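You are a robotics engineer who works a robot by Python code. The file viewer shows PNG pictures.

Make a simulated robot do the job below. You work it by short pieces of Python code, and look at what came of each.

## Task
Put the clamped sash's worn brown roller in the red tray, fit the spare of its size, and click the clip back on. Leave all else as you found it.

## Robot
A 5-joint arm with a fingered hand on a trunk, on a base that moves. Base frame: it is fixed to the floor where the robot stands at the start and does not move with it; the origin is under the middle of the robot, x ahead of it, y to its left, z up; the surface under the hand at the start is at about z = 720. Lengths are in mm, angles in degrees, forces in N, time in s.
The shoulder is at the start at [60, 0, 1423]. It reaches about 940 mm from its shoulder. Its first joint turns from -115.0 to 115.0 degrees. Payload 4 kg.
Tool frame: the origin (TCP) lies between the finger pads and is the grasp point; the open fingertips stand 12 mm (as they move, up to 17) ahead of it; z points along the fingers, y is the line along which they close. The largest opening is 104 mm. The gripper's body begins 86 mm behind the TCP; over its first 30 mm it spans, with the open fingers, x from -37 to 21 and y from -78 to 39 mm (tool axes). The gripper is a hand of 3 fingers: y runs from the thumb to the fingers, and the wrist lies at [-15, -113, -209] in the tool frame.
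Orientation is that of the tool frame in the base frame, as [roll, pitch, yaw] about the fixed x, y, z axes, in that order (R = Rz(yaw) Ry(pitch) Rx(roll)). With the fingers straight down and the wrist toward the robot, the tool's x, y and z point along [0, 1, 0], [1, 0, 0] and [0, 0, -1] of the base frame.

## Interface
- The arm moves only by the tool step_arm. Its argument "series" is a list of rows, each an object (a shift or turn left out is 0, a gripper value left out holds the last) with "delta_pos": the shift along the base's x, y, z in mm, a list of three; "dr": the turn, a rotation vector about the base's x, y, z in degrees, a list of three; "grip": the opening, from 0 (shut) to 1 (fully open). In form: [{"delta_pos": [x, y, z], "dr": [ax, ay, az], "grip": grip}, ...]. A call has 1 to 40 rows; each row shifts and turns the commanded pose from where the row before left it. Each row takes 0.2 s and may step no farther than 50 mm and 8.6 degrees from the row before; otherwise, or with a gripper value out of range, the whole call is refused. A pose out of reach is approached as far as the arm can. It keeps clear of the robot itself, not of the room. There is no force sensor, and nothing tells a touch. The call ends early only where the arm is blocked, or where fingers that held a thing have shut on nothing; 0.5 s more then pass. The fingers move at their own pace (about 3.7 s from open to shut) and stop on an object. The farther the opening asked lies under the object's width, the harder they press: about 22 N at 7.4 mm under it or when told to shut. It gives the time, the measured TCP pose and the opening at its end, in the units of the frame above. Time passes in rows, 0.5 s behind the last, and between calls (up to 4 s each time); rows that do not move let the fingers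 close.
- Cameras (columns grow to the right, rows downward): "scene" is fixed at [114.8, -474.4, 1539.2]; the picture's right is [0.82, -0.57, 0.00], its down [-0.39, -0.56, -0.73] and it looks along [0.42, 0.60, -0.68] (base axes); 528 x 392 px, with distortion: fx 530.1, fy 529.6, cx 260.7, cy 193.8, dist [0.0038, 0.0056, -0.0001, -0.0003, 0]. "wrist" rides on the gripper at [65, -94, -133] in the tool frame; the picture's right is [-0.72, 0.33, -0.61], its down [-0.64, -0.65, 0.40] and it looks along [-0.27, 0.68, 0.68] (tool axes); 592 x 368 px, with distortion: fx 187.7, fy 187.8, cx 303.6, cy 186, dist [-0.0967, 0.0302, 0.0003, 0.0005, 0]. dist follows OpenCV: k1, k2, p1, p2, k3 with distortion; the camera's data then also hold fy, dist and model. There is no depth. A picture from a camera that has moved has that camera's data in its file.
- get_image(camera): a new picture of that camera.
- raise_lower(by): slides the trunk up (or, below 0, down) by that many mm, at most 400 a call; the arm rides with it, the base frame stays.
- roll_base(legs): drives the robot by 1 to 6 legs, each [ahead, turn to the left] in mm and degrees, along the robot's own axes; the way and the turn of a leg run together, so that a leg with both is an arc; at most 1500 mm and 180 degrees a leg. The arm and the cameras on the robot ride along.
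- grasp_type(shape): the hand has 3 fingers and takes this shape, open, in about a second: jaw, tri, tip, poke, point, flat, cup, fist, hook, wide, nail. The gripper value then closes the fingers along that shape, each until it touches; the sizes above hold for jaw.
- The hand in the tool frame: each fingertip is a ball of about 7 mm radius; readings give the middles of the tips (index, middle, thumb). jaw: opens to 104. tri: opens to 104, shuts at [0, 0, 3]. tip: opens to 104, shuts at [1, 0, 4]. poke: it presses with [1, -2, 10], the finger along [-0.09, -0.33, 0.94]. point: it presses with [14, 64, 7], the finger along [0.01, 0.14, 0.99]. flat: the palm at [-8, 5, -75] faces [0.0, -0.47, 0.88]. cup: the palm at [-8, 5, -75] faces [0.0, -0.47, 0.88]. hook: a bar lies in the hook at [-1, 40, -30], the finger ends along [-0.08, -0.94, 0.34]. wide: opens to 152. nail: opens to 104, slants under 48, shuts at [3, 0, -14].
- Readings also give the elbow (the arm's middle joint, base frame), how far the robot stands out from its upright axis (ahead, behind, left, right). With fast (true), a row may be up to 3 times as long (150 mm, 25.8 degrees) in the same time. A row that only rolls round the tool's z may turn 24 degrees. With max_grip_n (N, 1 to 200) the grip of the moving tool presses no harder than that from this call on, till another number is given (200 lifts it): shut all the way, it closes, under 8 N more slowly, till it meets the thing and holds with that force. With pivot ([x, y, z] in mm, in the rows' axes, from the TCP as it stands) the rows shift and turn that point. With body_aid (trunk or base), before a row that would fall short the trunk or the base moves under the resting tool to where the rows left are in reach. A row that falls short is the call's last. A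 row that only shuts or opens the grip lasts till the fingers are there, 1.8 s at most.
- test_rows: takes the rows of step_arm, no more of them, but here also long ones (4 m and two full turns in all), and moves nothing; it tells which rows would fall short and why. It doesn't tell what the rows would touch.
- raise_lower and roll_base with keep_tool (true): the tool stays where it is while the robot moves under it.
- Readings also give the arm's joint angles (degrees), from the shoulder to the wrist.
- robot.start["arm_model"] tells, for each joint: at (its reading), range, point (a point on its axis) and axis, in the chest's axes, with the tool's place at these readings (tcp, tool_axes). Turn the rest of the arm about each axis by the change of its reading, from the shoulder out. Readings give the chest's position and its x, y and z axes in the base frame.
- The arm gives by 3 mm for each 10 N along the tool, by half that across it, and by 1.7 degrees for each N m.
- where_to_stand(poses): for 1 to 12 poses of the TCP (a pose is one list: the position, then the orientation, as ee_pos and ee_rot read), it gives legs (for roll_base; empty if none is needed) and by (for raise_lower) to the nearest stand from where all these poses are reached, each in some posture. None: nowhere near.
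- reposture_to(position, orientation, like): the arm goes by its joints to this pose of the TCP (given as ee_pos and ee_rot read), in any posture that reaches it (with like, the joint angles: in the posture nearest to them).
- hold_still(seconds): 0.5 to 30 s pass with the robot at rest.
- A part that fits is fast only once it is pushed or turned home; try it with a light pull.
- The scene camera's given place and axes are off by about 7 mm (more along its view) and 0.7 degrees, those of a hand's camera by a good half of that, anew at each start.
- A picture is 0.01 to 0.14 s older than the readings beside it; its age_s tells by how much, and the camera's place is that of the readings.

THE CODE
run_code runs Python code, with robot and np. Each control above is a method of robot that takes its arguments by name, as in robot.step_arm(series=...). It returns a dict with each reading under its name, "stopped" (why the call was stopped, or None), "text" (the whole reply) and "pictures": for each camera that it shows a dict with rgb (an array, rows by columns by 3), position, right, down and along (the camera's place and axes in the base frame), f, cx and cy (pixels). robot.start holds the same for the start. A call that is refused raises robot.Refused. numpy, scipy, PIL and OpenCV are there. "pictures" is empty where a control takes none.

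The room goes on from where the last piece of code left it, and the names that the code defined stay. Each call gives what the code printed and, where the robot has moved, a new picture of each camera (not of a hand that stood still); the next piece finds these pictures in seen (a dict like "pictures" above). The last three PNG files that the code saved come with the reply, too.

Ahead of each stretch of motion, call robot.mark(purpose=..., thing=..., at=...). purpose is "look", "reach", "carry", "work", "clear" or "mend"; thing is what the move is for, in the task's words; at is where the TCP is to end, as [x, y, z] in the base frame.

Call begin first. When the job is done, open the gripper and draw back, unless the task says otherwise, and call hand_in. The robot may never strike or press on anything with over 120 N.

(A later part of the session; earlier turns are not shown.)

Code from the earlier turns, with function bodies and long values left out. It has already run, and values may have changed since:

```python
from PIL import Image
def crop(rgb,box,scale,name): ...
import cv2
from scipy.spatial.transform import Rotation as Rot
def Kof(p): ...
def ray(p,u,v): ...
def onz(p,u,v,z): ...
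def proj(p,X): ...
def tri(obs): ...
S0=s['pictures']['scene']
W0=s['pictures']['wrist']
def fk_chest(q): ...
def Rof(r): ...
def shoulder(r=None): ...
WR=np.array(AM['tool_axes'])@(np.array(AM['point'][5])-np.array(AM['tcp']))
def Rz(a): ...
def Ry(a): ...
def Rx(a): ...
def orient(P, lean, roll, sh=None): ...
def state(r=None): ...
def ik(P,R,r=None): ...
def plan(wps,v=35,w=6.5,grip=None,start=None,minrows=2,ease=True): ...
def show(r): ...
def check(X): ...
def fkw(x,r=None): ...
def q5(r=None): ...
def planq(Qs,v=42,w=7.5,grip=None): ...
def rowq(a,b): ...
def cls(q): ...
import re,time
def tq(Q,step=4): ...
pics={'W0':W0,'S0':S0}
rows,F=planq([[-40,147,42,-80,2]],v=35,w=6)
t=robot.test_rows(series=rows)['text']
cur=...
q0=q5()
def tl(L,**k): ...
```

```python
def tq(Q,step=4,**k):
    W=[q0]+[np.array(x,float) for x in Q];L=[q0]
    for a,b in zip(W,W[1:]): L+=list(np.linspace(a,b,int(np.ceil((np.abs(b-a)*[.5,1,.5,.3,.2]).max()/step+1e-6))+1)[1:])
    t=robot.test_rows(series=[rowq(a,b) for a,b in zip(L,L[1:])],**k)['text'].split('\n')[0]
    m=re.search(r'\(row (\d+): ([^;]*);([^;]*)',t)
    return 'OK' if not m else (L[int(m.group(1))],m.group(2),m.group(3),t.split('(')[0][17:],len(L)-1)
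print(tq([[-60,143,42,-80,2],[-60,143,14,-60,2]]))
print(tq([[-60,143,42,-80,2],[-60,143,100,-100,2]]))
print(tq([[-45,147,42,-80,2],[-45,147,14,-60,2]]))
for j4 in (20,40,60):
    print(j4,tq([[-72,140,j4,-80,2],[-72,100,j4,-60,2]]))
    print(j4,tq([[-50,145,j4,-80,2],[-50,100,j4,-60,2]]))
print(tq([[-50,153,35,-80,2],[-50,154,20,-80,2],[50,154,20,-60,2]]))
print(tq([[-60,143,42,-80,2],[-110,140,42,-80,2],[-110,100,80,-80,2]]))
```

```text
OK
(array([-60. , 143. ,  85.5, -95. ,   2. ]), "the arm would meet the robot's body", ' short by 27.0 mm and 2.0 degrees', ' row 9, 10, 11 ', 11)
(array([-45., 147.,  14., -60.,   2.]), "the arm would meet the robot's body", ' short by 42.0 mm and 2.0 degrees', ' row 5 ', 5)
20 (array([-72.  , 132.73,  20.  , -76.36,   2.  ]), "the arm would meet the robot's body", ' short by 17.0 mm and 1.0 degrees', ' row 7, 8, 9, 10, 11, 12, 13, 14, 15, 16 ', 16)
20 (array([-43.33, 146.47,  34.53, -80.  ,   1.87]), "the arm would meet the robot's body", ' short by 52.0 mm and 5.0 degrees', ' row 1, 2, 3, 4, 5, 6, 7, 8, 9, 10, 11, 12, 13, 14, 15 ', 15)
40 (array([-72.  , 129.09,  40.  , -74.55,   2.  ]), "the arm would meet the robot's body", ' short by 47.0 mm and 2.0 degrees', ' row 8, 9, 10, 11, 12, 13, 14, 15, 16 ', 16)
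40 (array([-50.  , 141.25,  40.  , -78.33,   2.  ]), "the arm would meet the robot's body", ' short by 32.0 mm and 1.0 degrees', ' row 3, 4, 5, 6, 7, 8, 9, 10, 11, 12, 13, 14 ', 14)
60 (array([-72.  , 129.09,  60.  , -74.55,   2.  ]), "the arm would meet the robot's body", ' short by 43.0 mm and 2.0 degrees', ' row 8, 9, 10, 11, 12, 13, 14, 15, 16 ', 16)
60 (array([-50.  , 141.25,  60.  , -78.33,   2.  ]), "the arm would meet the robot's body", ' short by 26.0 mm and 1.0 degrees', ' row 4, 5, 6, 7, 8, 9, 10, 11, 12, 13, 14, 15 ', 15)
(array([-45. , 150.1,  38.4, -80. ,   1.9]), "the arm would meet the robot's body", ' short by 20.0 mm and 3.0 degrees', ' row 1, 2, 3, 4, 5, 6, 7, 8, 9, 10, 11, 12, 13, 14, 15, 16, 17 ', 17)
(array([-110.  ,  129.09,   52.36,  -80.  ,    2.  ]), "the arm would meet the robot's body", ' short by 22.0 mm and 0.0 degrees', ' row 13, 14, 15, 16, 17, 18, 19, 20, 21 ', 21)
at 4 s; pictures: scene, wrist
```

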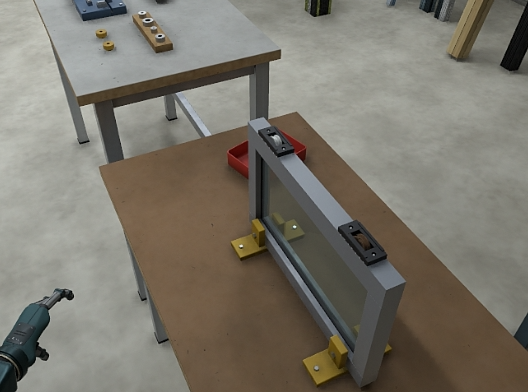

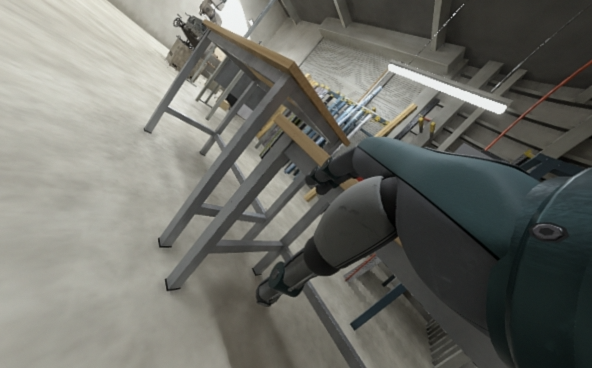

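```python
def path(Q,step=4):
    W=[q0]+[np.array(x,float) for x in Q];L=[]
    for a,b in zip(W,W[1:]):
        r=rowq(a,b);n=int(np.ceil(max(np.linalg.norm(r['delta_pos'])/44,np.linalg.norm(r['dr'])/8)))
        L+=list(np.linspace(a,b,n+1)[1:])
    return L
for j4 in (18,26):
  L=path([[-52,146,35,-75,2],[-50,144,j4,-60,2]])
  for j2,a in ((110,-50),(112,-48)):
    d=144-j2
    r=tl(L+[[a,j2,j4+2*d,-60-d+8,2]]);print(j4,j2,len(L),r[0][-1],r[1])
  L=path([[-60,144,35,-75,2],[-78,134,j4,-60,2]])
  for j2 in (120.6,120.3,120,119.7,105):
    d=134-j2
    r=tl(L+[[-78,j2,j4+2*d,-60-d+2,2]]);print(j4,j2,len(L),r[0][-1],r[1])
```

```text
18 110 7 (123, 8.0) would fall short: row 7, 8 (row 7: the arm would meet the robot's body; short by 25.0 mm and 1.0 degrees; another posture of the arm reaches the last 
18 112 7 (110, 8.2) would fall short: row 7, 8 (row 7: the arm would meet the robot's body; short by 25.0 mm and 1.0 degrees; another posture of the arm reaches the last 
18 120.6 11 (24, 2.0) would fall short: row 11, 12 (row 11: the arm would meet the robot's body; short by 22.0 mm and 1.0 degrees; the last pose is in reach with the trunk 
18 120.3 11 (25, 2.0) would fall short: row 11, 12 (row 11: the arm would meet the robot's body; short by 22.0 mm and 1.0 degrees; another posture of the arm reaches the la
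18 120 11 (26, 2.0) would fall short: row 11, 12 (row 11: the arm would meet the robot's body; short by 22.0 mm and 1.0 degrees; the last pose is in reach with the trunk 
18 119.7 11 (27, 2.0) would fall short: row 11, 12 (row 11: the arm would meet the robot's body; short by 22.0 mm and 1.0 degrees; the last pose is in reach with the trunk 
18 105 11 (100, 2.0) would fall short: row 11, 12 (row 11: the arm would meet the robot's body; short by 22.0 mm and 1.0 degrees; another posture of the arm reaches the la
26 110 5 (150, 8.0) would fall short: row 6 (row 6: the arm would meet the robot's body; short by 150.0 mm and 8.0 degrees; another posture of the arm reaches the last po
26 112 5 (136, 8.2) would fall short: row 6 (row 6: the arm would meet the robot's body; short by 135.0 mm and 8.0 degrees; another posture of the arm reaches the last po
26 120.6 10 (35, 2.0) would fall short: row 11 (row 11: the arm would meet the robot's body; short by 34.0 mm and 2.0 degrees; the last pose is in reach with the trunk move
26 120.3 10 (36, 2.0) would fall short: row 11 (row 11: the arm would meet the robot's body; short by 36.0 mm and 2.0 degrees; another posture of the arm reaches the last p
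26 120 10 (37, 2.0) would fall short: row 11 (row 11: the arm would meet the robot's body; short by 37.0 mm and 2.0 degrees; the last pose is in reach with the trunk move
26 119.7 10 (38, 2.0) would fall short: row 11 (row 11: the arm would meet the robot's body; short by 38.0 mm and 2.0 degrees; the last pose is in reach with the trunk move
26 105 10 (123, 2.0) would fall short: row 11 (row 11: the arm would meet the robot's body; short by 123.0 mm and 2.0 degrees; another posture of the arm reaches the last
at 4 s; pictures: scene, wrist
```

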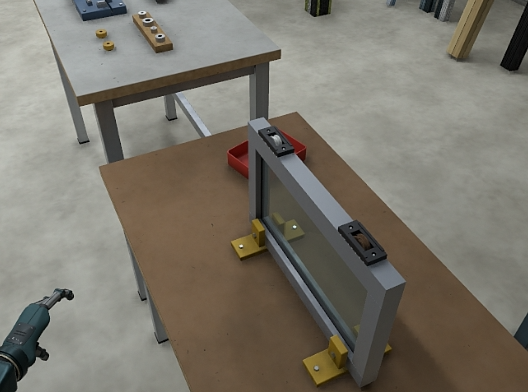

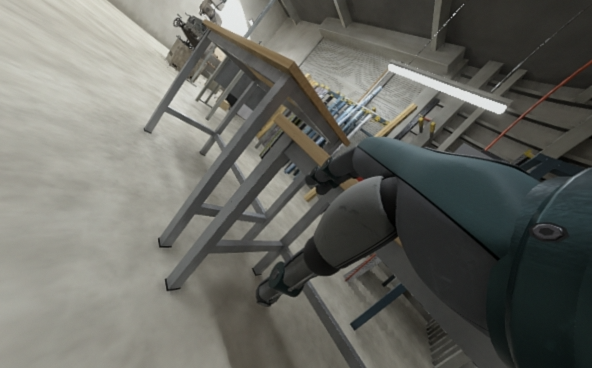

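```python
def last(L,**k):
    sz,t=tl(L,**k);m=re.search(r'short by ([\d.]+) mm and ([\d.]+)',t)
    return sz[-1],('OK' if 'every row' in t else (t.split('(')[0][17:],len(L),t.split(': ')[2][:22],m.group(1),m.group(2),'alt' if 'another' in t else ''))
for s2 in (133,135,137,140,144,150):
    L=path([[-60,144,35,-75,2],[-78,s2,26+2*(150-s2)*0.6,-70,2]]);j4=L[-1][2];d=s2-104
    print(s2,last(L+[[-78,104,j4+2*d,-70-d+10,2]]))
L=path([[-60,144,35,-75,2],[-74,133,26,-60,2],[-74,132,28,-60,2]])
for j2 in np.arange(118.5,121.6,.2):
    d=132-j2;print(round(j2,1),last(L+[[-75,j2,28+2*d,-60-d,2]]))
try: print(last([[-38,112,92,-80,2]],fast=True))
except Exception as e: print(e)
```

```text
133 ((165, 10.0), (' row 8, 9 ', 9, 'the arm would meet the', '5.0', '1.0', 'alt'))
135 ((175, 10.0), (' row 9 ', 9, 'the arm would meet the', '171.0', '9.0', 'alt'))
137 ((185, 10.0), (' row 9 ', 9, 'the arm would meet the', '175.0', '9.0', 'alt'))
140 ((200, 10.0), (' row 9 ', 9, 'the arm would meet the', '180.0', '9.0', 'alt'))
144 ((219, 10.0), (' row 9 ', 9, 'the arm would meet the', '188.0', '9.0', 'alt'))
150 ((246, 10.0), (' row 8, 9 ', 9, 'the arm would meet the', '33.0', '4.0', 'alt'))
118.5 ((43, 1.0), (' row 10, 11, 12 ', 12, 'the arm would meet the', '8.0', '0.0', ''))
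118.7 ((42, 1.0), (' row 10, 11, 12 ', 12, 'the arm would meet the', '8.0', '0.0', ''))
118.9 ((41, 1.0), (' row 10, 11, 12 ', 12, 'the arm would meet the', '8.0', '0.0', ''))
119.1 ((40, 1.0), (' row 10, 11, 12 ', 12, 'the arm would meet the', '8.0', '0.0', ''))
119.3 ((40, 1.0), (' row 10, 11, 12 ', 12, 'the arm would meet the', '8.0', '0.0', ''))
119.5 ((39, 1.0), (' row 10, 11, 12 ', 12, 'the arm would meet the', '8.0', '0.0', ''))
119.7 ((38, 1.0), (' row 10, 11, 12 ', 12, 'the arm would meet the', '8.0', '0.0', ''))
119.9 ((37, 1.0), (' row 10, 11, 12 ', 12, 'the arm would meet the', '8.0', '0.0', 'alt'))
120.1 ((36, 1.0), (' row 10, 11, 12 ', 12, 'the arm would meet the', '8.0', '0.0', ''))
120.3 ((36, 1.0), (' row 10, 11, 12 ', 12, 'the arm would meet the', '8.0', '0.0', ''))
120.5 ((35, 1.0), (' row 10, 11, 12 ', 12, 'the arm would meet the', '8.0', '0.0', ''))
120.7 ((34, 1.0), (' row 10, 11, 12 ', 12, 'the arm would meet the', '8.0', '0.0', ''))
120.9 ((33, 1.0), (' row 10, 11, 12 ', 12, 'the arm would meet the', '8.0', '0.0', ''))
121.1 ((33, 1.0), (' row 10, 11, 12 ', 12, 'the arm would meet the', '8.0', '0.0', ''))
121.3 ((32, 1.0), (' row 10, 11, 12 ', 12, 'the arm would meet the', '8.0', '0.0', ''))
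121.5 ((31, 1.0), (' row 10, 11, 12 ', 12, 'the arm would meet the', '8.0', '0.0', ''))
((113, 15.1), (' row 1 ', 1, 'the arm would meet the', '113.0', '15.0', 'alt'))
at 4 s; pictures: scene, wrist
```

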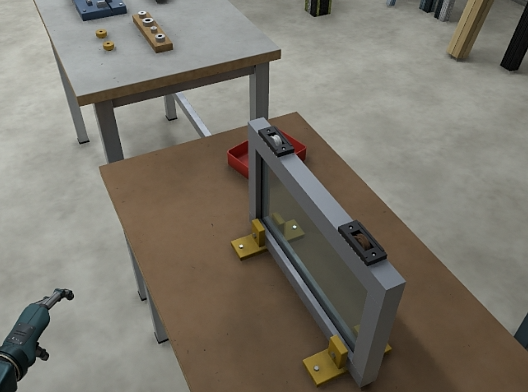

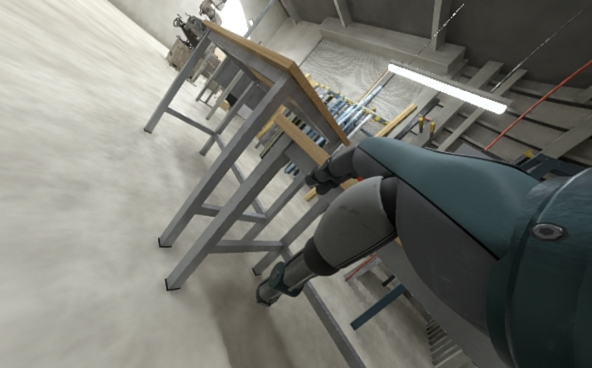

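```python
def trypost(q,like=True):
    global cur
    P,R=fkw(q)
    far=max((fkw(q5()*(1-t)+np.array(q)*t)[0]@[0.988,-0.157,0]) for t in np.linspace(0,1,10))
    try:
        robot.mark(purpose="reach",thing="clip of the worn brown roller",at=P.tolist())
        k=dict(like=[q[0],q[1],0,q[2],0,q[3],q[4]]) if like else {}
        cur=robot.reposture_to(position=P.tolist(),orientation=Rot.from_matrix(R).as_euler('xyz',degrees=True).tolist(),**k);show(cur);return True
    except robot.Refused as e: print(q,P,round(far),'refused',e);return False
for q in ([-30,70,135,-65,0],[-30,105,100,-70,0],[-20,115,85,-75,0],[0,112,90,-70,0]):
    if trypost(q): break
```

```text
[-30, 70, 135, -65, 0] [156.72 183.49 964.86] 163 refused it found no way there; nothing moved
[-30, 105, 100, -70, 0] [159.89 185.32 771.56] 131 refused it found no way there; nothing moved
[-20, 115, 85, -75, 0] [220.07 143.98 736.83] 195 refused it found no way there; nothing moved
[0, 112, 90, -70, 0] [223.66  15.55 735.77] 219 refused it found no way there; nothing moved
at 4 s; pictures: scene, wrist
```

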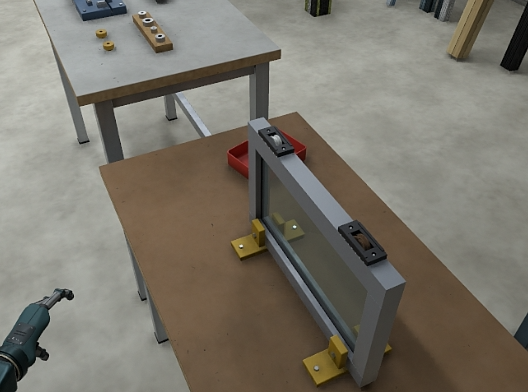

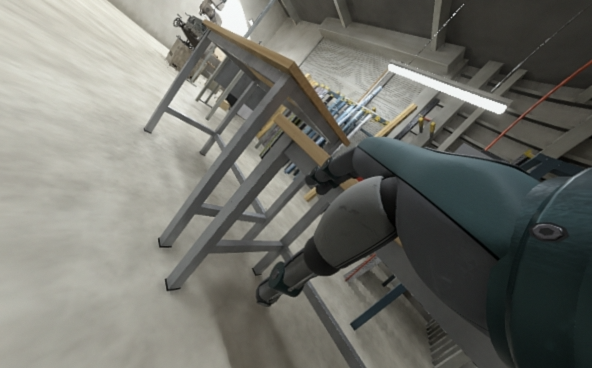

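```python
t0=time.time()
def clr(a,j2,j4=None): return cls([a,j2,194-j2 if j4 is None else j4,-85,0]) in ('alt','OK ')
for j2,rng in ((127,np.arange(-112,0,.5)),(139,np.arange(-60,1,.5))):
    print(j2,[float(a) for a in rng if clr(a,j2)])
print(time.time()-t0)
```

```text
127 []
139 [-60.0, -59.5, -59.0]
39.726436614990234
at 4 s; pictures: scene, wrist
```

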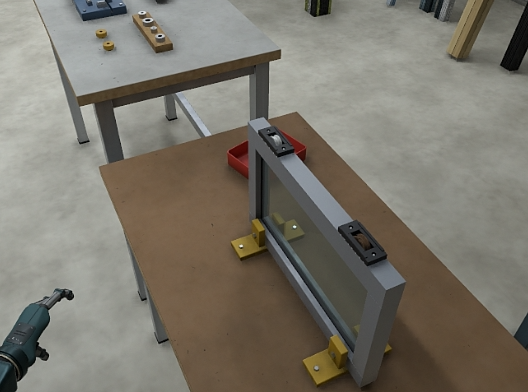

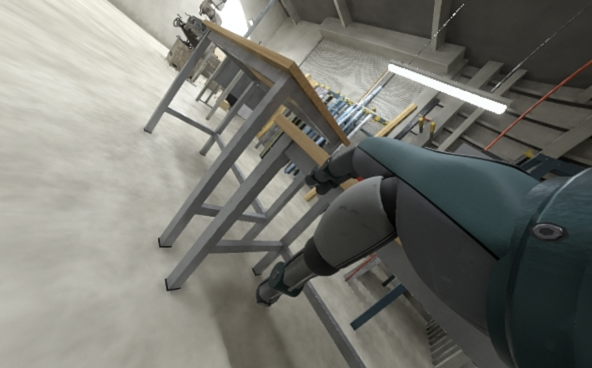

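```python
t0=time.time()
def scan(a,lo=100,hi=155,st=1.0):
    js=np.arange(hi,lo,-st);v=[clr(a,j,max(30,180-j)) for j in js];out=[]
    for i in range(len(js)-1):
        if v[i]!=v[i+1]:
            h,l=js[i],js[i+1]
            for _ in range(4):
                m=(h+l)/2
                if clr(a,m,max(30,180-m))==v[i]: h=m
                else: l=m
            out.append((round(float(h+l)/2,2),'->clear' if v[i+1] else '->block'))
    return out
for a in (-111,-100,-90,-80,-70,-65,-60,-50,-40,-30,-15,0): print(a,scan(a))
print(time.time()-t0)
```

```text
-111 [(148.66, '->clear'), (131.97, '->block')]
-100 [(148.72, '->clear'), (133.59, '->block'), (107.72, '->clear')]
-90 [(148.72, '->clear'), (134.09, '->block'), (108.09, '->clear')]
-80 [(148.78, '->clear'), (133.59, '->block'), (107.72, '->clear')]
-70 [(148.72, '->clear'), (132.16, '->block'), (106.59, '->clear')]
-65 [(148.78, '->clear'), (135.28, '->block'), (105.84, '->clear')]
-60 [(148.72, '->clear'), (138.59, '->block'), (106.84, '->clear')]
-50 [(148.78, '->clear'), (143.59, '->block'), (113.16, '->clear')]
-40 [(148.91, '->clear'), (147.09, '->block'), (118.16, '->clear')]
-30 [(121.78, '->clear')]
-15 [(125.28, '->clear')]
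0 [(126.34, '->clear')]
118.63539600372314
at 4 s; pictures: scene, wrist
```

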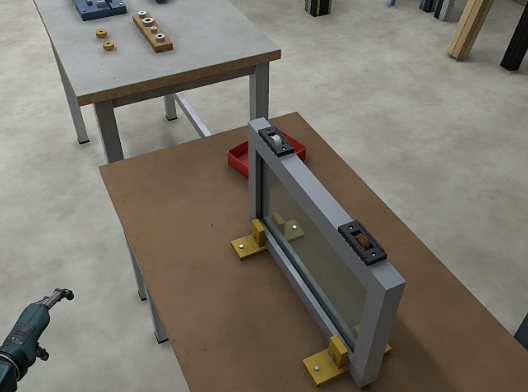

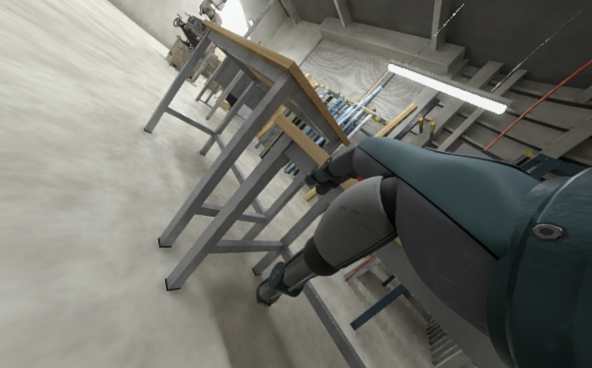

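```python
for d in (0.1,0.3,1,3,10):
    print(d,robot.test_rows(series=[dict(delta_pos=[0,0,d])]*40)['text'].split('\n')[0][-330:])
for k in (dict(body_aid='trunk'),dict(body_aid='base'),dict(fast=True)):
    try: print(k,robot.test_rows(series=[dict(delta_pos=[0,0,140])],**k)['text'].split('\n')[0][-330:])
    except Exception as e: print(k,e)
for P,ln in (([502,-157,1015],0),([695,330,750],0)):
    R=orient(P,ln,0);print(robot.where_to_stand(poses=[P+Rot.from_matrix(R).as_euler('xyz',degrees=True).tolist()])['text'])
```

```text
0.1 every row is in reach
0.3 every row is in reach
1 every row is in reach
3 would fall short: row 2, 4, 6, 7, 8, 10, 12, 13, 14, 16, 21, 23, 24, 25, 26, 29, 30, 32, 34, 35, 36, 38, 39, 40 (row 2: the arm would meet the robot's body; short by 3.0 mm and 0.0 degrees; the last pose is in reach with the trunk moved by -50.0 mm; with body_aid the robot looks for a place from which the rows are in reach)
10 9, 10, 11, 12, 13, 14, 15, 16, 17, 18, 19, 20, 21, 22, 23, 24, 25, 26, 27, 28, 29, 30, 31, 32, 33, 34, 35, 36, 37, 38, 39, 40 (row 1: the arm would meet the robot's body; short by 10.0 mm and 0.0 degrees; another posture of the arm reaches the last pose; with body_aid the robot looks for a place from which the rows are in reach)
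{'body_aid': 'trunk'} would fall short: row 1 (row 1: the arm would meet the robot's body; short by 140.0 mm and 0.0 degrees; the last pose is in reach with the trunk moved by -50.0 mm; with body_aid the robot looks for a place from which the rows are in reach)
{'body_aid': 'base'} would fall short: row 1 (row 1: the arm would meet the robot's body; short by 140.0 mm and 0.0 degrees; the last pose is in reach with the trunk moved by -50.0 mm; with body_aid the robot looks for a place from which the rows are in reach)
{'fast': True} would fall short: row 1 (row 1: the arm would meet the robot's body; short by 140.0 mm and 0.0 degrees; the last pose is in reach with the trunk moved by -50.0 mm; with body_aid the robot looks for a place from which the rows are in reach)
legs: []
by: -100.0
legs: [[0.0, 18.4], [237.2, 0.0], [0.0, -18.4]]
by: -300.0
at 4 s; pictures: scene, wrist
```

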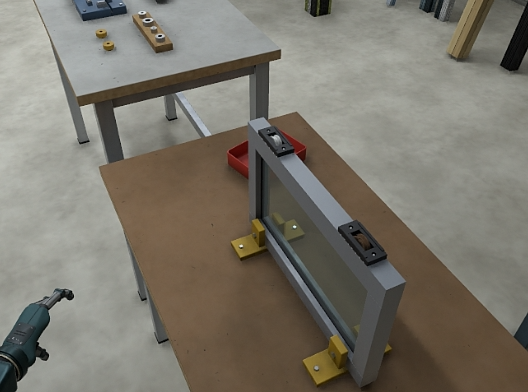

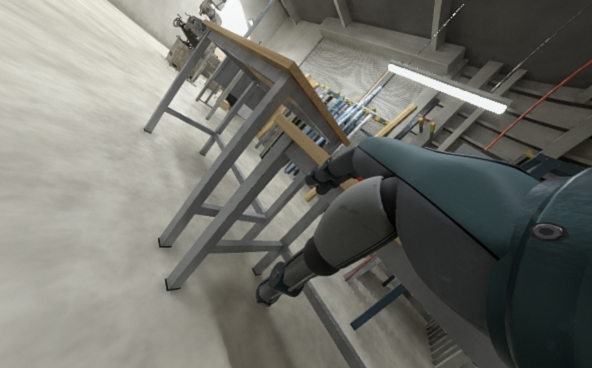

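```python
for d in (0,0.1,0.3,0.5,1,1.5,2,2.5,3,10):
    t=robot.test_rows(series=[dict(delta_pos=[0,0,d])]*40)['text'].split('\n');print(d,t[0][:40],t[1:])
```

```text
0 every row is in reach ['fingertips at the last pose, as now bent (base frame): [[159.0, 270.0, 683.0], [171.0, 258.0, 682.0], [86.0, 205.0, 618.0]]']
0.1 every row is in reach ['fingertips at the last pose, as now bent (base frame): [[159.0, 270.0, 687.0], [171.0, 258.0, 686.0], [86.0, 205.0, 622.0]]']
0.3 every row is in reach ['fingertips at the last pose, as now bent (base frame): [[159.0, 270.0, 695.0], [171.0, 258.0, 694.0], [86.0, 205.0, 630.0]]']
0.5 every row is in reach ['fingertips at the last pose, as now bent (base frame): [[159.0, 270.0, 703.0], [171.0, 258.0, 702.0], [86.0, 205.0, 638.0]]']
1 every row is in reach ['fingertips at the last pose, as now bent (base frame): [[159.0, 270.0, 723.0], [171.0, 258.0, 722.0], [86.0, 205.0, 658.0]]']
1.5 every row is in reach ['fingertips at the last pose, as now bent (base frame): [[159.0, 270.0, 743.0], [171.0, 258.0, 742.0], [86.0, 205.0, 678.0]]']
2 every row is in reach ['fingertips at the last pose, as now bent (base frame): [[159.0, 270.0, 763.0], [171.0, 258.0, 762.0], [86.0, 205.0, 698.0]]']
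2.5 every row is in reach ['fingertips at the last pose, as now bent (base frame): [[159.0, 270.0, 783.0], [171.0, 258.0, 782.0], [86.0, 205.0, 718.0]]']
3 would fall short: row 2, 4, 6, 7, 8, 10, ['fingertips at the last pose, as now bent (base frame): [[159.0, 270.0, 803.0], [171.0, 258.0, 802.0], [86.0, 205.0, 738.0]]']
10 would fall short: row 1, 2, 3, 4, 5, 6,  ['fingertips at the last pose, as now bent (base frame): [[159.0, 270.0, 1083.0], [171.0, 258.0, 1082.0], [86.0, 205.0, 1018.0]]']
at 4 s; pictures: scene, wrist
```

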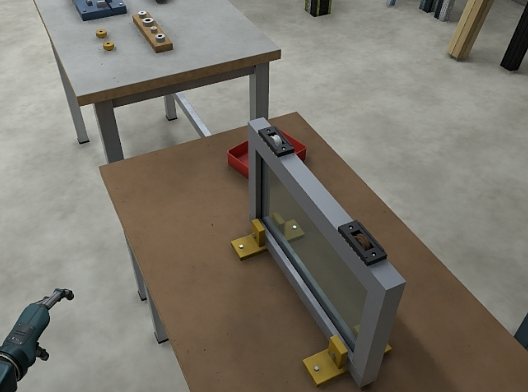

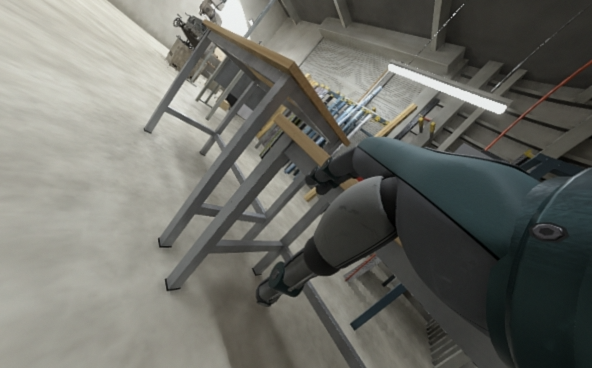

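```python
def T(rows): return robot.test_rows(series=rows)['text'].split('\n')[0][:260]
print(T([dict(delta_pos=[0,0,-100])]))
print(T([dict(delta_pos=[0,0,2.5])]*39+[dict(delta_pos=[0,0,-100])]))
print(T([dict(delta_pos=[0,0,2.5])]*39+[dict(delta_pos=[0,0,40])]))
qe=np.array([-40,115,96,-78,2.]);r=rowq(q0,qe);print(r)
L=np.linspace(q0,qe,40)
rr=dict(delta_pos=(np.array(r['delta_pos'])/39).tolist(),dr=(np.array(r['dr'])/39).tolist())
print(T([rr]*39+[dict(delta_pos=[0,0,40])]))
qe=np.array([-40,114,94,-66,2.]);r=rowq(q0,qe);print(r)
rr=dict(delta_pos=(np.array(r['delta_pos'])/39).tolist(),dr=(np.array(r['dr'])/39).tolist())
print(T([rr]*39+[dict(delta_pos=[0,0,40])]))
```

```text
would fall short: row 1 (row 1: the arm would meet the robot's body; short by 97.0 mm and 0.0 degrees; the last pose is in reach with the trunk moved by -100.0 mm; with body_aid the robot looks for a place from which the rows are in reach)
would fall short: row 2, 3, 4, 5, 6, 7, 8, 9, 10, 11, 12, 13, 14, 15, 16, 17, 18, 19, 20, 21, 22, 23, 24, 25, 26, 27, 28, 29, 30, 31, 32, 33, 34, 35, 36, 37, 38, 39, 40 (row 2: the arm would meet the robot's body; short by 4.0 mm and 0.0 degrees; another postu
would fall short: row 40 (row 40: the arm would meet the robot's body; short by 40.0 mm and 0.0 degrees; the last pose is in reach with the trunk moved by -50.0 mm; with body_aid the robot looks for a place from which the rows are in reach)
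{'delta_pos': [-42.56006637738312, -35.563060364726084, 84.71732431336022], 'dr': [-15.29642477414824, 18.494529650562278, -0.10328316199359666]}
would fall short: row 40 (row 40: the arm would meet the robot's body; short by 40.0 mm and 0.0 degrees; another posture of the arm reaches the last pose; with body_aid the robot looks for a place from which the rows are in reach)
{'delta_pos': [-50.78084668750057, -42.46187891834188, 61.47909747767358], 'dr': [-21.088009592771215, 25.383465670510578, -0.11709549446287994]}
would fall short: row 40 (row 40: the arm would meet the robot's body; short by 40.0 mm and 0.0 degrees; another posture of the arm reaches the last pose; with body_aid the robot looks for a place from which the rows are in reach)
at 4 s; pictures: scene, wrist
```

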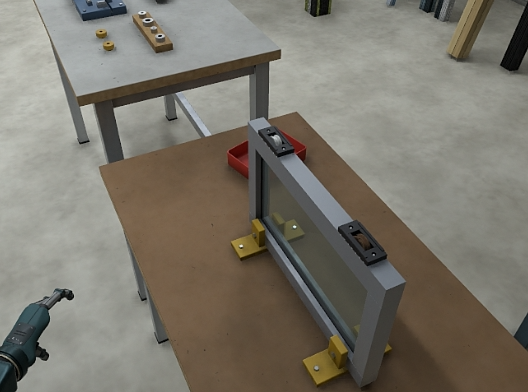

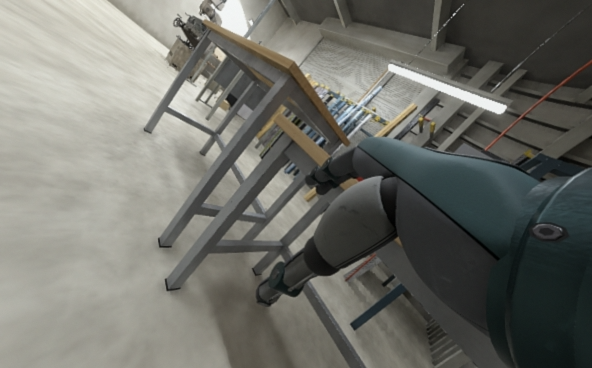

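```python
for j1,j2 in ((-69,132.4),(-111,132.2)):
    for j4 in (3,8,12,20,28,34):
        P,R=fkw([j1,j2,j4,-45,90]);w=P+R@WR
        print(j1,j2,j4,'wrist z at top trunk',round(w[2]+54),'radial',round(np.linalg.norm((w-shoulder())[:2])),cls([j1,j2,j4,-45,90]))
for j4 in (30,26,22,18,14,10,5):
    L=path([[-60,144,35,-75,2],[-70,137,34,-70,2],[-70,137,j4,-60,2]]);print(j4,last(L))
# sash height from the scene camera: near vertical edge, foot on the clamp plates
for zf in (720,728,732): print(zf,onz(S0,361,387,zf))
for z in (975,980,985,990,995): print(z,onz(S0,386.2,290.3,z))
print(tri([(S0,99.5,167),(W0,153.7,149.3)]))
```

```text
-69 132.4 3 wrist z at top trunk 995 radial 501 alt
-69 132.4 8 wrist z at top trunk 972 radial 480 trk
-69 132.4 12 wrist z at top trunk 955 radial 462 trk
-69 132.4 20 wrist z at top trunk 925 radial 423 trk
-69 132.4 28 wrist z at top trunk 900 radial 380 trk
-69 132.4 34 wrist z at top trunk 886 radial 345 alt
-111 132.2 3 wrist z at top trunk 997 radial 503 alt
-111 132.2 8 wrist z at top trunk 974 radial 482 alt
-111 132.2 12 wrist z at top trunk 957 radial 464  - 
-111 132.2 20 wrist z at top trunk 926 radial 425  - 
-111 132.2 28 wrist z at top trunk 901 radial 382  - 
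-111 132.2 34 wrist z at top trunk 887 radial 347  - 
30 ((21, 6.0), 'OK')
26 ((22, 1.0), 'OK')
22 ((40, 1.0), 'OK')
18 ((39, 2.0), 'OK')
14 ((39, 2.5), 'OK')
10 ((39, 2.8), 'OK')
5 ((40, 3.2), (' row 13 ', 13, 'the arm would meet the', '41.0', '3.0', ''))
720 [ 488.95 -222.47  720.  ]
728 [ 485.3  -224.93  728.  ]
732 [ 483.47 -226.16  732.  ]
975 [ 491.07 -220.53  975.  ]
980 [ 487.73 -222.78  980.  ]
985 [ 484.4  -225.03  985.  ]
990 [ 481.07 -227.28  990.  ]
995 [ 477.73 -229.53  995.  ]
(array([356.19, 554.11, 717.33]), [array([0.1, 0. ]), array([-0.1, -0.2])])
at 4 s; pictures: scene, wrist
```

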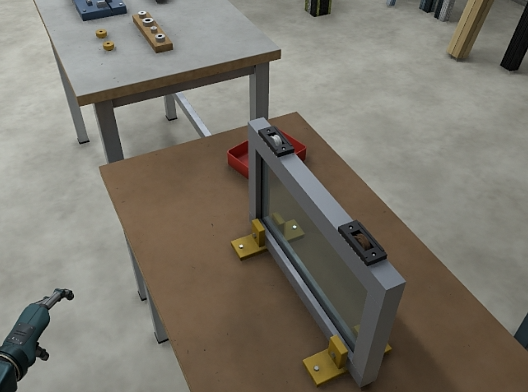

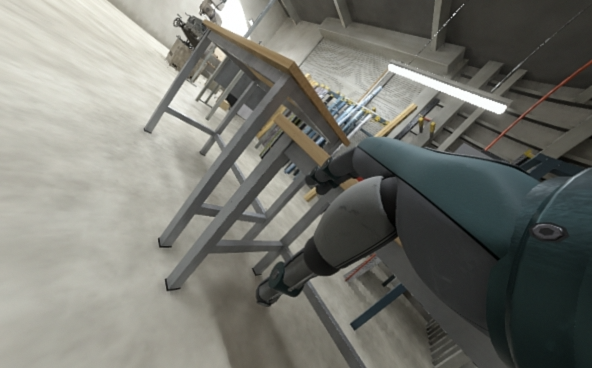

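```python
t0=time.time()
def rowsof(L): 
    L=[q0]+[np.array(x,float) for x in L];return [rowq(a,b) for a,b in zip(L,L[1:])]
def res(rows):
    t=robot.test_rows(series=rows)['text'].split('\n')[0];m=re.search(r'short by ([\d.]+) mm and ([\d.]+)',t)
    return 'OK' if 'every row' in t else (t.split('(')[0][22:].strip(),m.group(1))
for s2,j4 in ((135,36),(136.5,30)):
    L=path([[-60,144,38,-75,2],[-72,s2,j4,-60,2]]);base=rowsof(L)+[{}]*2;print(len(base),res(base))
    P,R=fkw(L[-1]);u=shoulder()-(P+R@WR);u/=np.linalg.norm(u)
    print([(float(d),res(base+[dict(delta_pos=(u*d).tolist())])) for d in (5,10,15,20,30,40,45,49.5,60,75,99,125,149,199)])
print(time.time()-t0)
```

```text
10 OK
[(5.0, 'OK'), (10.0, ('11', '4.0')), (15.0, ('11', '8.0')), (20.0, ('11', '14.0')), (30.0, ('11', '24.0')), (40.0, ('11', '34.0')), (45.0, ('11', '39.0')), (49.5, ('11', '43.0')), (60.0, ('11', '54.0')), (75.0, ('11', '69.0')), (99.0, ('11', '93.0')), (125.0, ('11', '118.0')), (149.0, ('11', '143.0')), (199.0, ('11', '193.0'))]
10 OK
[(5.0, 'OK'), (10.0, 'OK'), (15.0, ('11', '7.0')), (20.0, ('11', '12.0')), (30.0, ('11', '22.0')), (40.0, ('11', '32.0')), (45.0, ('11', '36.0')), (49.5, ('11', '42.0')), (60.0, ('11', '52.0')), (75.0, ('11', '67.0')), (99.0, ('11', '91.0')), (125.0, ('11', '117.0')), (149.0, ('11', '141.0')), (199.0, ('11', '191.0'))]
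4.296576976776123
at 4 s; pictures: scene, wrist
```

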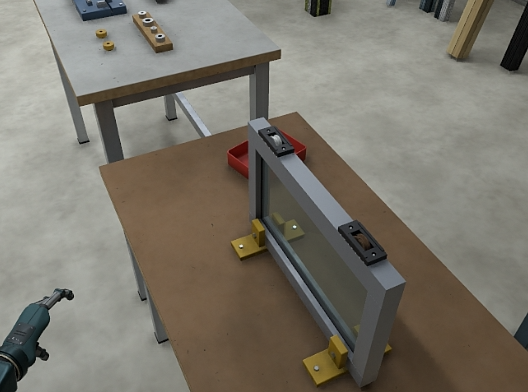

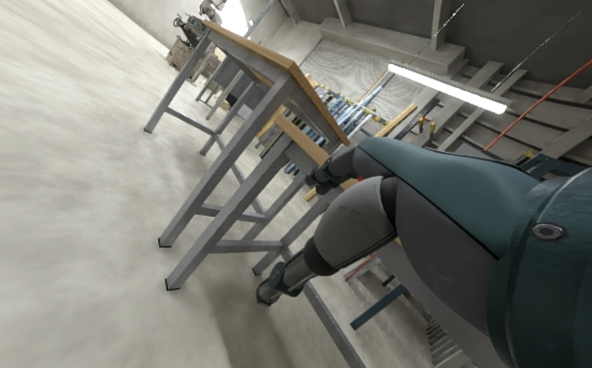

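```python
def slack(d,pre=[]):
    a=q0 if not pre else np.array(pre[-1],float)
    r=rowq(a,a+np.array(d,float));n=np.linalg.norm(r['delta_pos']);o=res((rowsof(path(pre)) if pre else [])+[r])
    return (d,round(n,1),o, None if o=='OK' else round(1-float(o[1])/n,2))
for d in ([0,1,0,0,0],[0,2,0,0,0],[0,3,0,0,0],[0,-1,0,0,0],[0,-.5,0,0,0],[3,0,0,0,0],[6,0,0,0,0],[-6,0,0,0,0]): print(slack(d))
for a in (-50,-60,-70,-80,-90):
    print(a,slack([0,3.3,0,0,0],pre=[[-46,147.2,42,-80,2],[a,146,44,-80,2]]))
```

```text
([0, 1, 0, 0, 0], np.float64(14.7), 'OK', None)
([0, 2, 0, 0, 0], np.float64(29.5), ('1', '13.0'), np.float64(0.56))
([0, 3, 0, 0, 0], np.float64(44.2), ('1', '28.0'), np.float64(0.37))
([0, -1, 0, 0, 0], np.float64(14.7), ('1', '10.0'), np.float64(0.32))
([0, -0.5, 0, 0, 0], np.float64(7.4), 'OK', None)
([3, 0, 0, 0, 0], np.float64(18.1), ('1', '11.0'), np.float64(0.39))
([6, 0, 0, 0, 0], np.float64(36.2), ('1', '29.0'), np.float64(0.2))
([-6, 0, 0, 0, 0], np.float64(36.2), 'OK', None)
-50 ([0, 3.3, 0, 0, 0], np.float64(48.6), ('3', '17.0'), np.float64(0.65))
-60 ([0, 3.3, 0, 0, 0], np.float64(48.6), ('4', '17.0'), np.float64(0.65))
-70 ([0, 3.3, 0, 0, 0], np.float64(48.6), ('6', '18.0'), np.float64(0.63))
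-80 ([0, 3.3, 0, 0, 0], np.float64(48.6), ('7', '18.0'), np.float64(0.63))
-90 ([0, 3.3, 0, 0, 0], np.float64(48.6), ('8', '17.0'), np.float64(0.65))
at 4 s; pictures: scene, wrist
```

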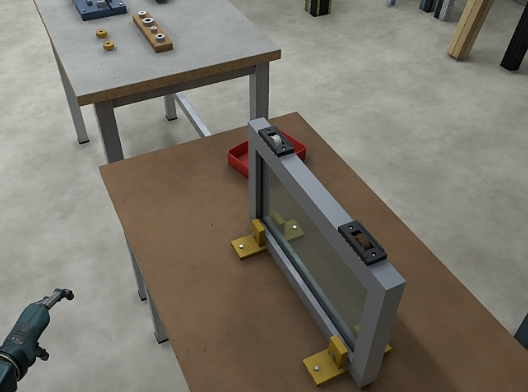

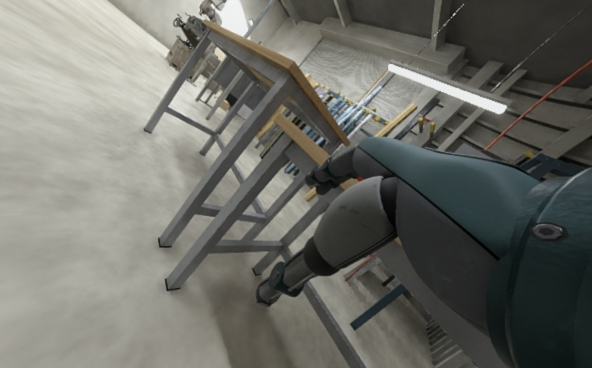

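```python
robot.mark(purpose="mend",thing="arm folded against the trunk at the start",at=[124,235,780])
cur=robot.step_arm(series=[dict(delta_pos=[0,0,2.0])]);print(cur['text'])
q0=q5()
for d in ([0,3,0,0,0],[0,-1,0,0,0],[0,-2,0,0,0],[3,0,0,0,0],[6,0,0,0,0]): print(slack(d))
```

```text
time: 4.8
ee_pos: [124.3, 235.1, 653.4]
ee_rot: [145.9, -1.7, 129.3]
gripper_width: 103.6
shape: jaw
fingertips: [[5.9, 58.6, 2.8], [-10.5, 60.2, 3.7], [0.2, -59.1, 1.9]]
joint angles: [-40.0, 146.7, 0.0, 42.7, 0.0, -80.5, 1.8]
elbow: [-11.4, 99.8, 1119.8]
joints allow a turn about the tool's z of: [0.0, 0.0]
trunk travel left (down, up): [-934.0, 56.0]
robot x, y, heading: [-190.5, -0.0, -0.1]
stands out: [373.0, 286.0, 326.0, 326.0]
chest position: [-190.1, 0.6, 1424.0]
chest axes: [[1.0, 0.0, 0.0], [0.0, 1.0, -0.0001], [0.0, 0.0001, 1.0]]
([0, 3, 0, 0, 0], np.float64(44.2), ('1', '28.0'), np.float64(0.37))
([0, -1, 0, 0, 0], np.float64(14.7), ('1', '15.0'), np.float64(-0.02))
([0, -2, 0, 0, 0], np.float64(29.4), ('1', '29.0'), np.float64(0.01))
([3, 0, 0, 0, 0], np.float64(18.1), ('1', '18.0'), np.float64(0.01))
([6, 0, 0, 0, 0], np.float64(36.2), ('1', '36.0'), np.float64(0.01))
at 5 s; pictures: scene, wrist
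```

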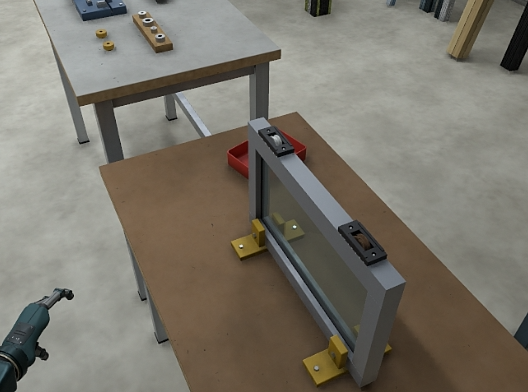

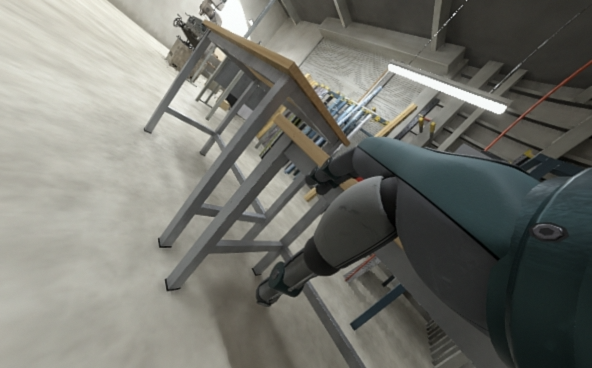

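```python
def edge(a,h,l,j4=None,j6=-85):
    f=lambda m: cls([a,m,(194-m) if j4 is None else j4,j6,0]) in ('alt','OK ')
    vh=f(h)
    if f(l)==vh: return None
    for _ in range(7):
        m=(h+l)/2
        if f(m)==vh: h=m
        else: l=m
    return round((h+l)/2,2)
for j4,j6 in ((None,-85),(None,-95),(40,-85),(60,-85)):
    print(j4,j6,edge(-80,152,144,j4,j6),edge(-80,138,128,j4,j6),edge(-50,147,138,j4,j6),edge(-80,112,103,j4,j6))
for a in (-60,-80):
    print(a,slack([0,3.3,0,0,0],pre=[[-46,147.2,42,-80,2],[a,146,44,-80,2]]),slack([0,3.3,0,0,0],pre=[[-46,147.2,42,-80,2],[a,143,44,-80,2]]))
```

```text
None -85 147.72 133.51 143.17 107.46
None -95 147.72 133.51 143.17 107.46
40 -85 147.91 133.66 143.31 107.75
60 -85 147.53 133.51 143.03 107.61
-60 ([0, 3.3, 0, 0, 0], np.float64(48.6), ('4', '24.0'), np.float64(0.51)) ([0, 3.3, 0, 0, 0], np.float64(48.6), 'OK', None)
-80 ([0, 3.3, 0, 0, 0], np.float64(48.6), ('7', '26.0'), np.float64(0.47)) ([0, 3.3, 0, 0, 0], np.float64(48.6), 'OK', None)
at 5 s; pictures: scene, wrist
```

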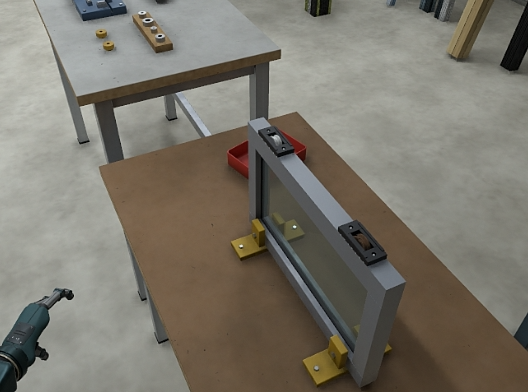

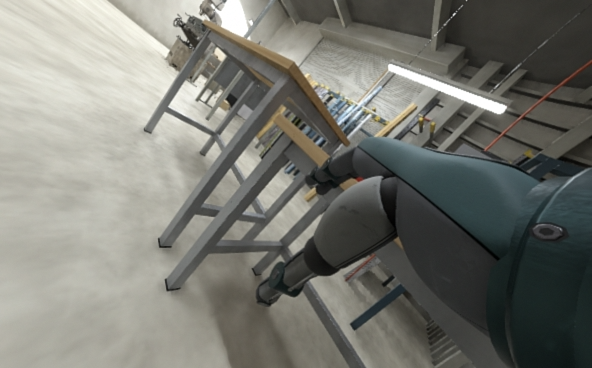

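```python
def edges(): return edge(-80,154.9,144,50),edge(-80,138,126),edge(-50,147,136),edge(-80,114,103),edge(0,132,120)
print(edges())
for i in range(2):
    r=rowq(q0,q0+[-1.5,.9,-.9,0,0]);print(res([r]))
    cur=robot.step_arm(series=[r]);q0=q5();print(q0,cur['trunk travel left (down, up)'],edges())
```

```text
(147.7, 133.45, 143.18, 107.51, 125.95)
OK
[-40.  146.7  42.6 -80.4   1.8] [-936.0, 54.0] (147.19, 132.89, 142.57, 107.17, 125.58)
('1', '7.0')
[-40.6 147.1  42.3 -80.4   1.8] [-936.0, 54.0] (147.28, 133.08, 142.75, 107.25, 125.67)
at 6 s; pictures: scene, wrist
```

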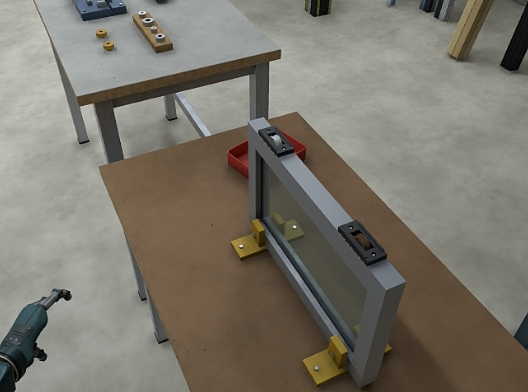

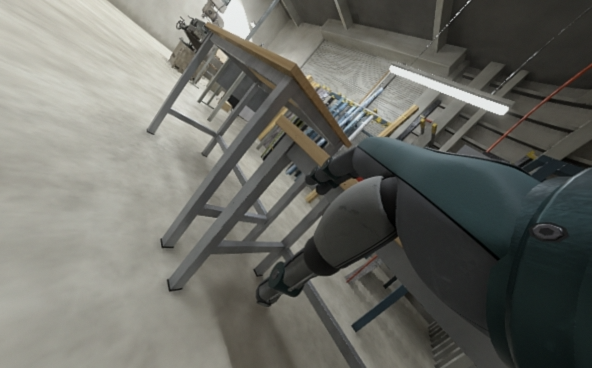

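```python
pics['W3']=seen['wrist'];pics['S3']=seen['scene']
def cropg(p,box,scale,name,g=0.7,pts=None,grid=0):
    rgb=p['rgb'] if isinstance(p,dict) else p
    im=Image.fromarray(rgb).crop(box); im=np.array(im.resize((int(im.width*scale),int(im.height*scale)),Image.BICUBIC))
    im=np.ascontiguousarray(np.clip((im/255.)**g*255,0,255).astype(np.uint8))
    f=lambda u,v:(int(round((u+.5-box[0])*scale)),int(round((v+.5-box[1])*scale)))
    if grid:
        for u in range(-(-box[0]//grid)*grid,box[2],grid):
            x=f(u,0)[0];cv2.line(im,(x,0),(x,8),(255,255,0),1);cv2.putText(im,str(u),(x-14,22),0,.45,(255,255,0),1)
            for v in range(-(-box[1]//grid)*grid,box[3],grid): cv2.circle(im,f(u,v),1,(255,255,0),-1)
        for v in range(-(-box[1]//grid)*grid,box[3],grid):
            y=f(0,v)[1];cv2.line(im,(0,y),(8,y),(255,255,0),1);cv2.putText(im,str(v),(10,y+4),0,.45,(255,255,0),1)
    for L in (pts or []):
        U=proj(p,L)
        if len(U)==1: cv2.drawMarker(im,f(*U[0]),(0,255,0),0,10,1)
        for a,b in zip(U,U[1:]): cv2.line(im,f(*a),f(*b),(0,255,0),1,cv2.LINE_AA)
    Image.fromarray(im).save(name)
def avg(cam,n=8):
    ps=[robot.get_image(camera=cam)['pictures'][cam] for _ in range(n)]
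    p=dict(ps[-1]);p['rgb']=np.mean([x['rgb'] for x in ps],0).round().astype(np.uint8);return p
SA=avg('scene');pics['SA']=SA
cropg(SA,(330,210,410,300),12,'a.png',.55,grid=10)
cropg(pics['W1'],(290,200,520,368),6,'b.png')
cropg(pics['W3'],(260,200,520,368),5,'c.png')
```

```text
at 6 s; pictures: a.png, b.png, c.png
```

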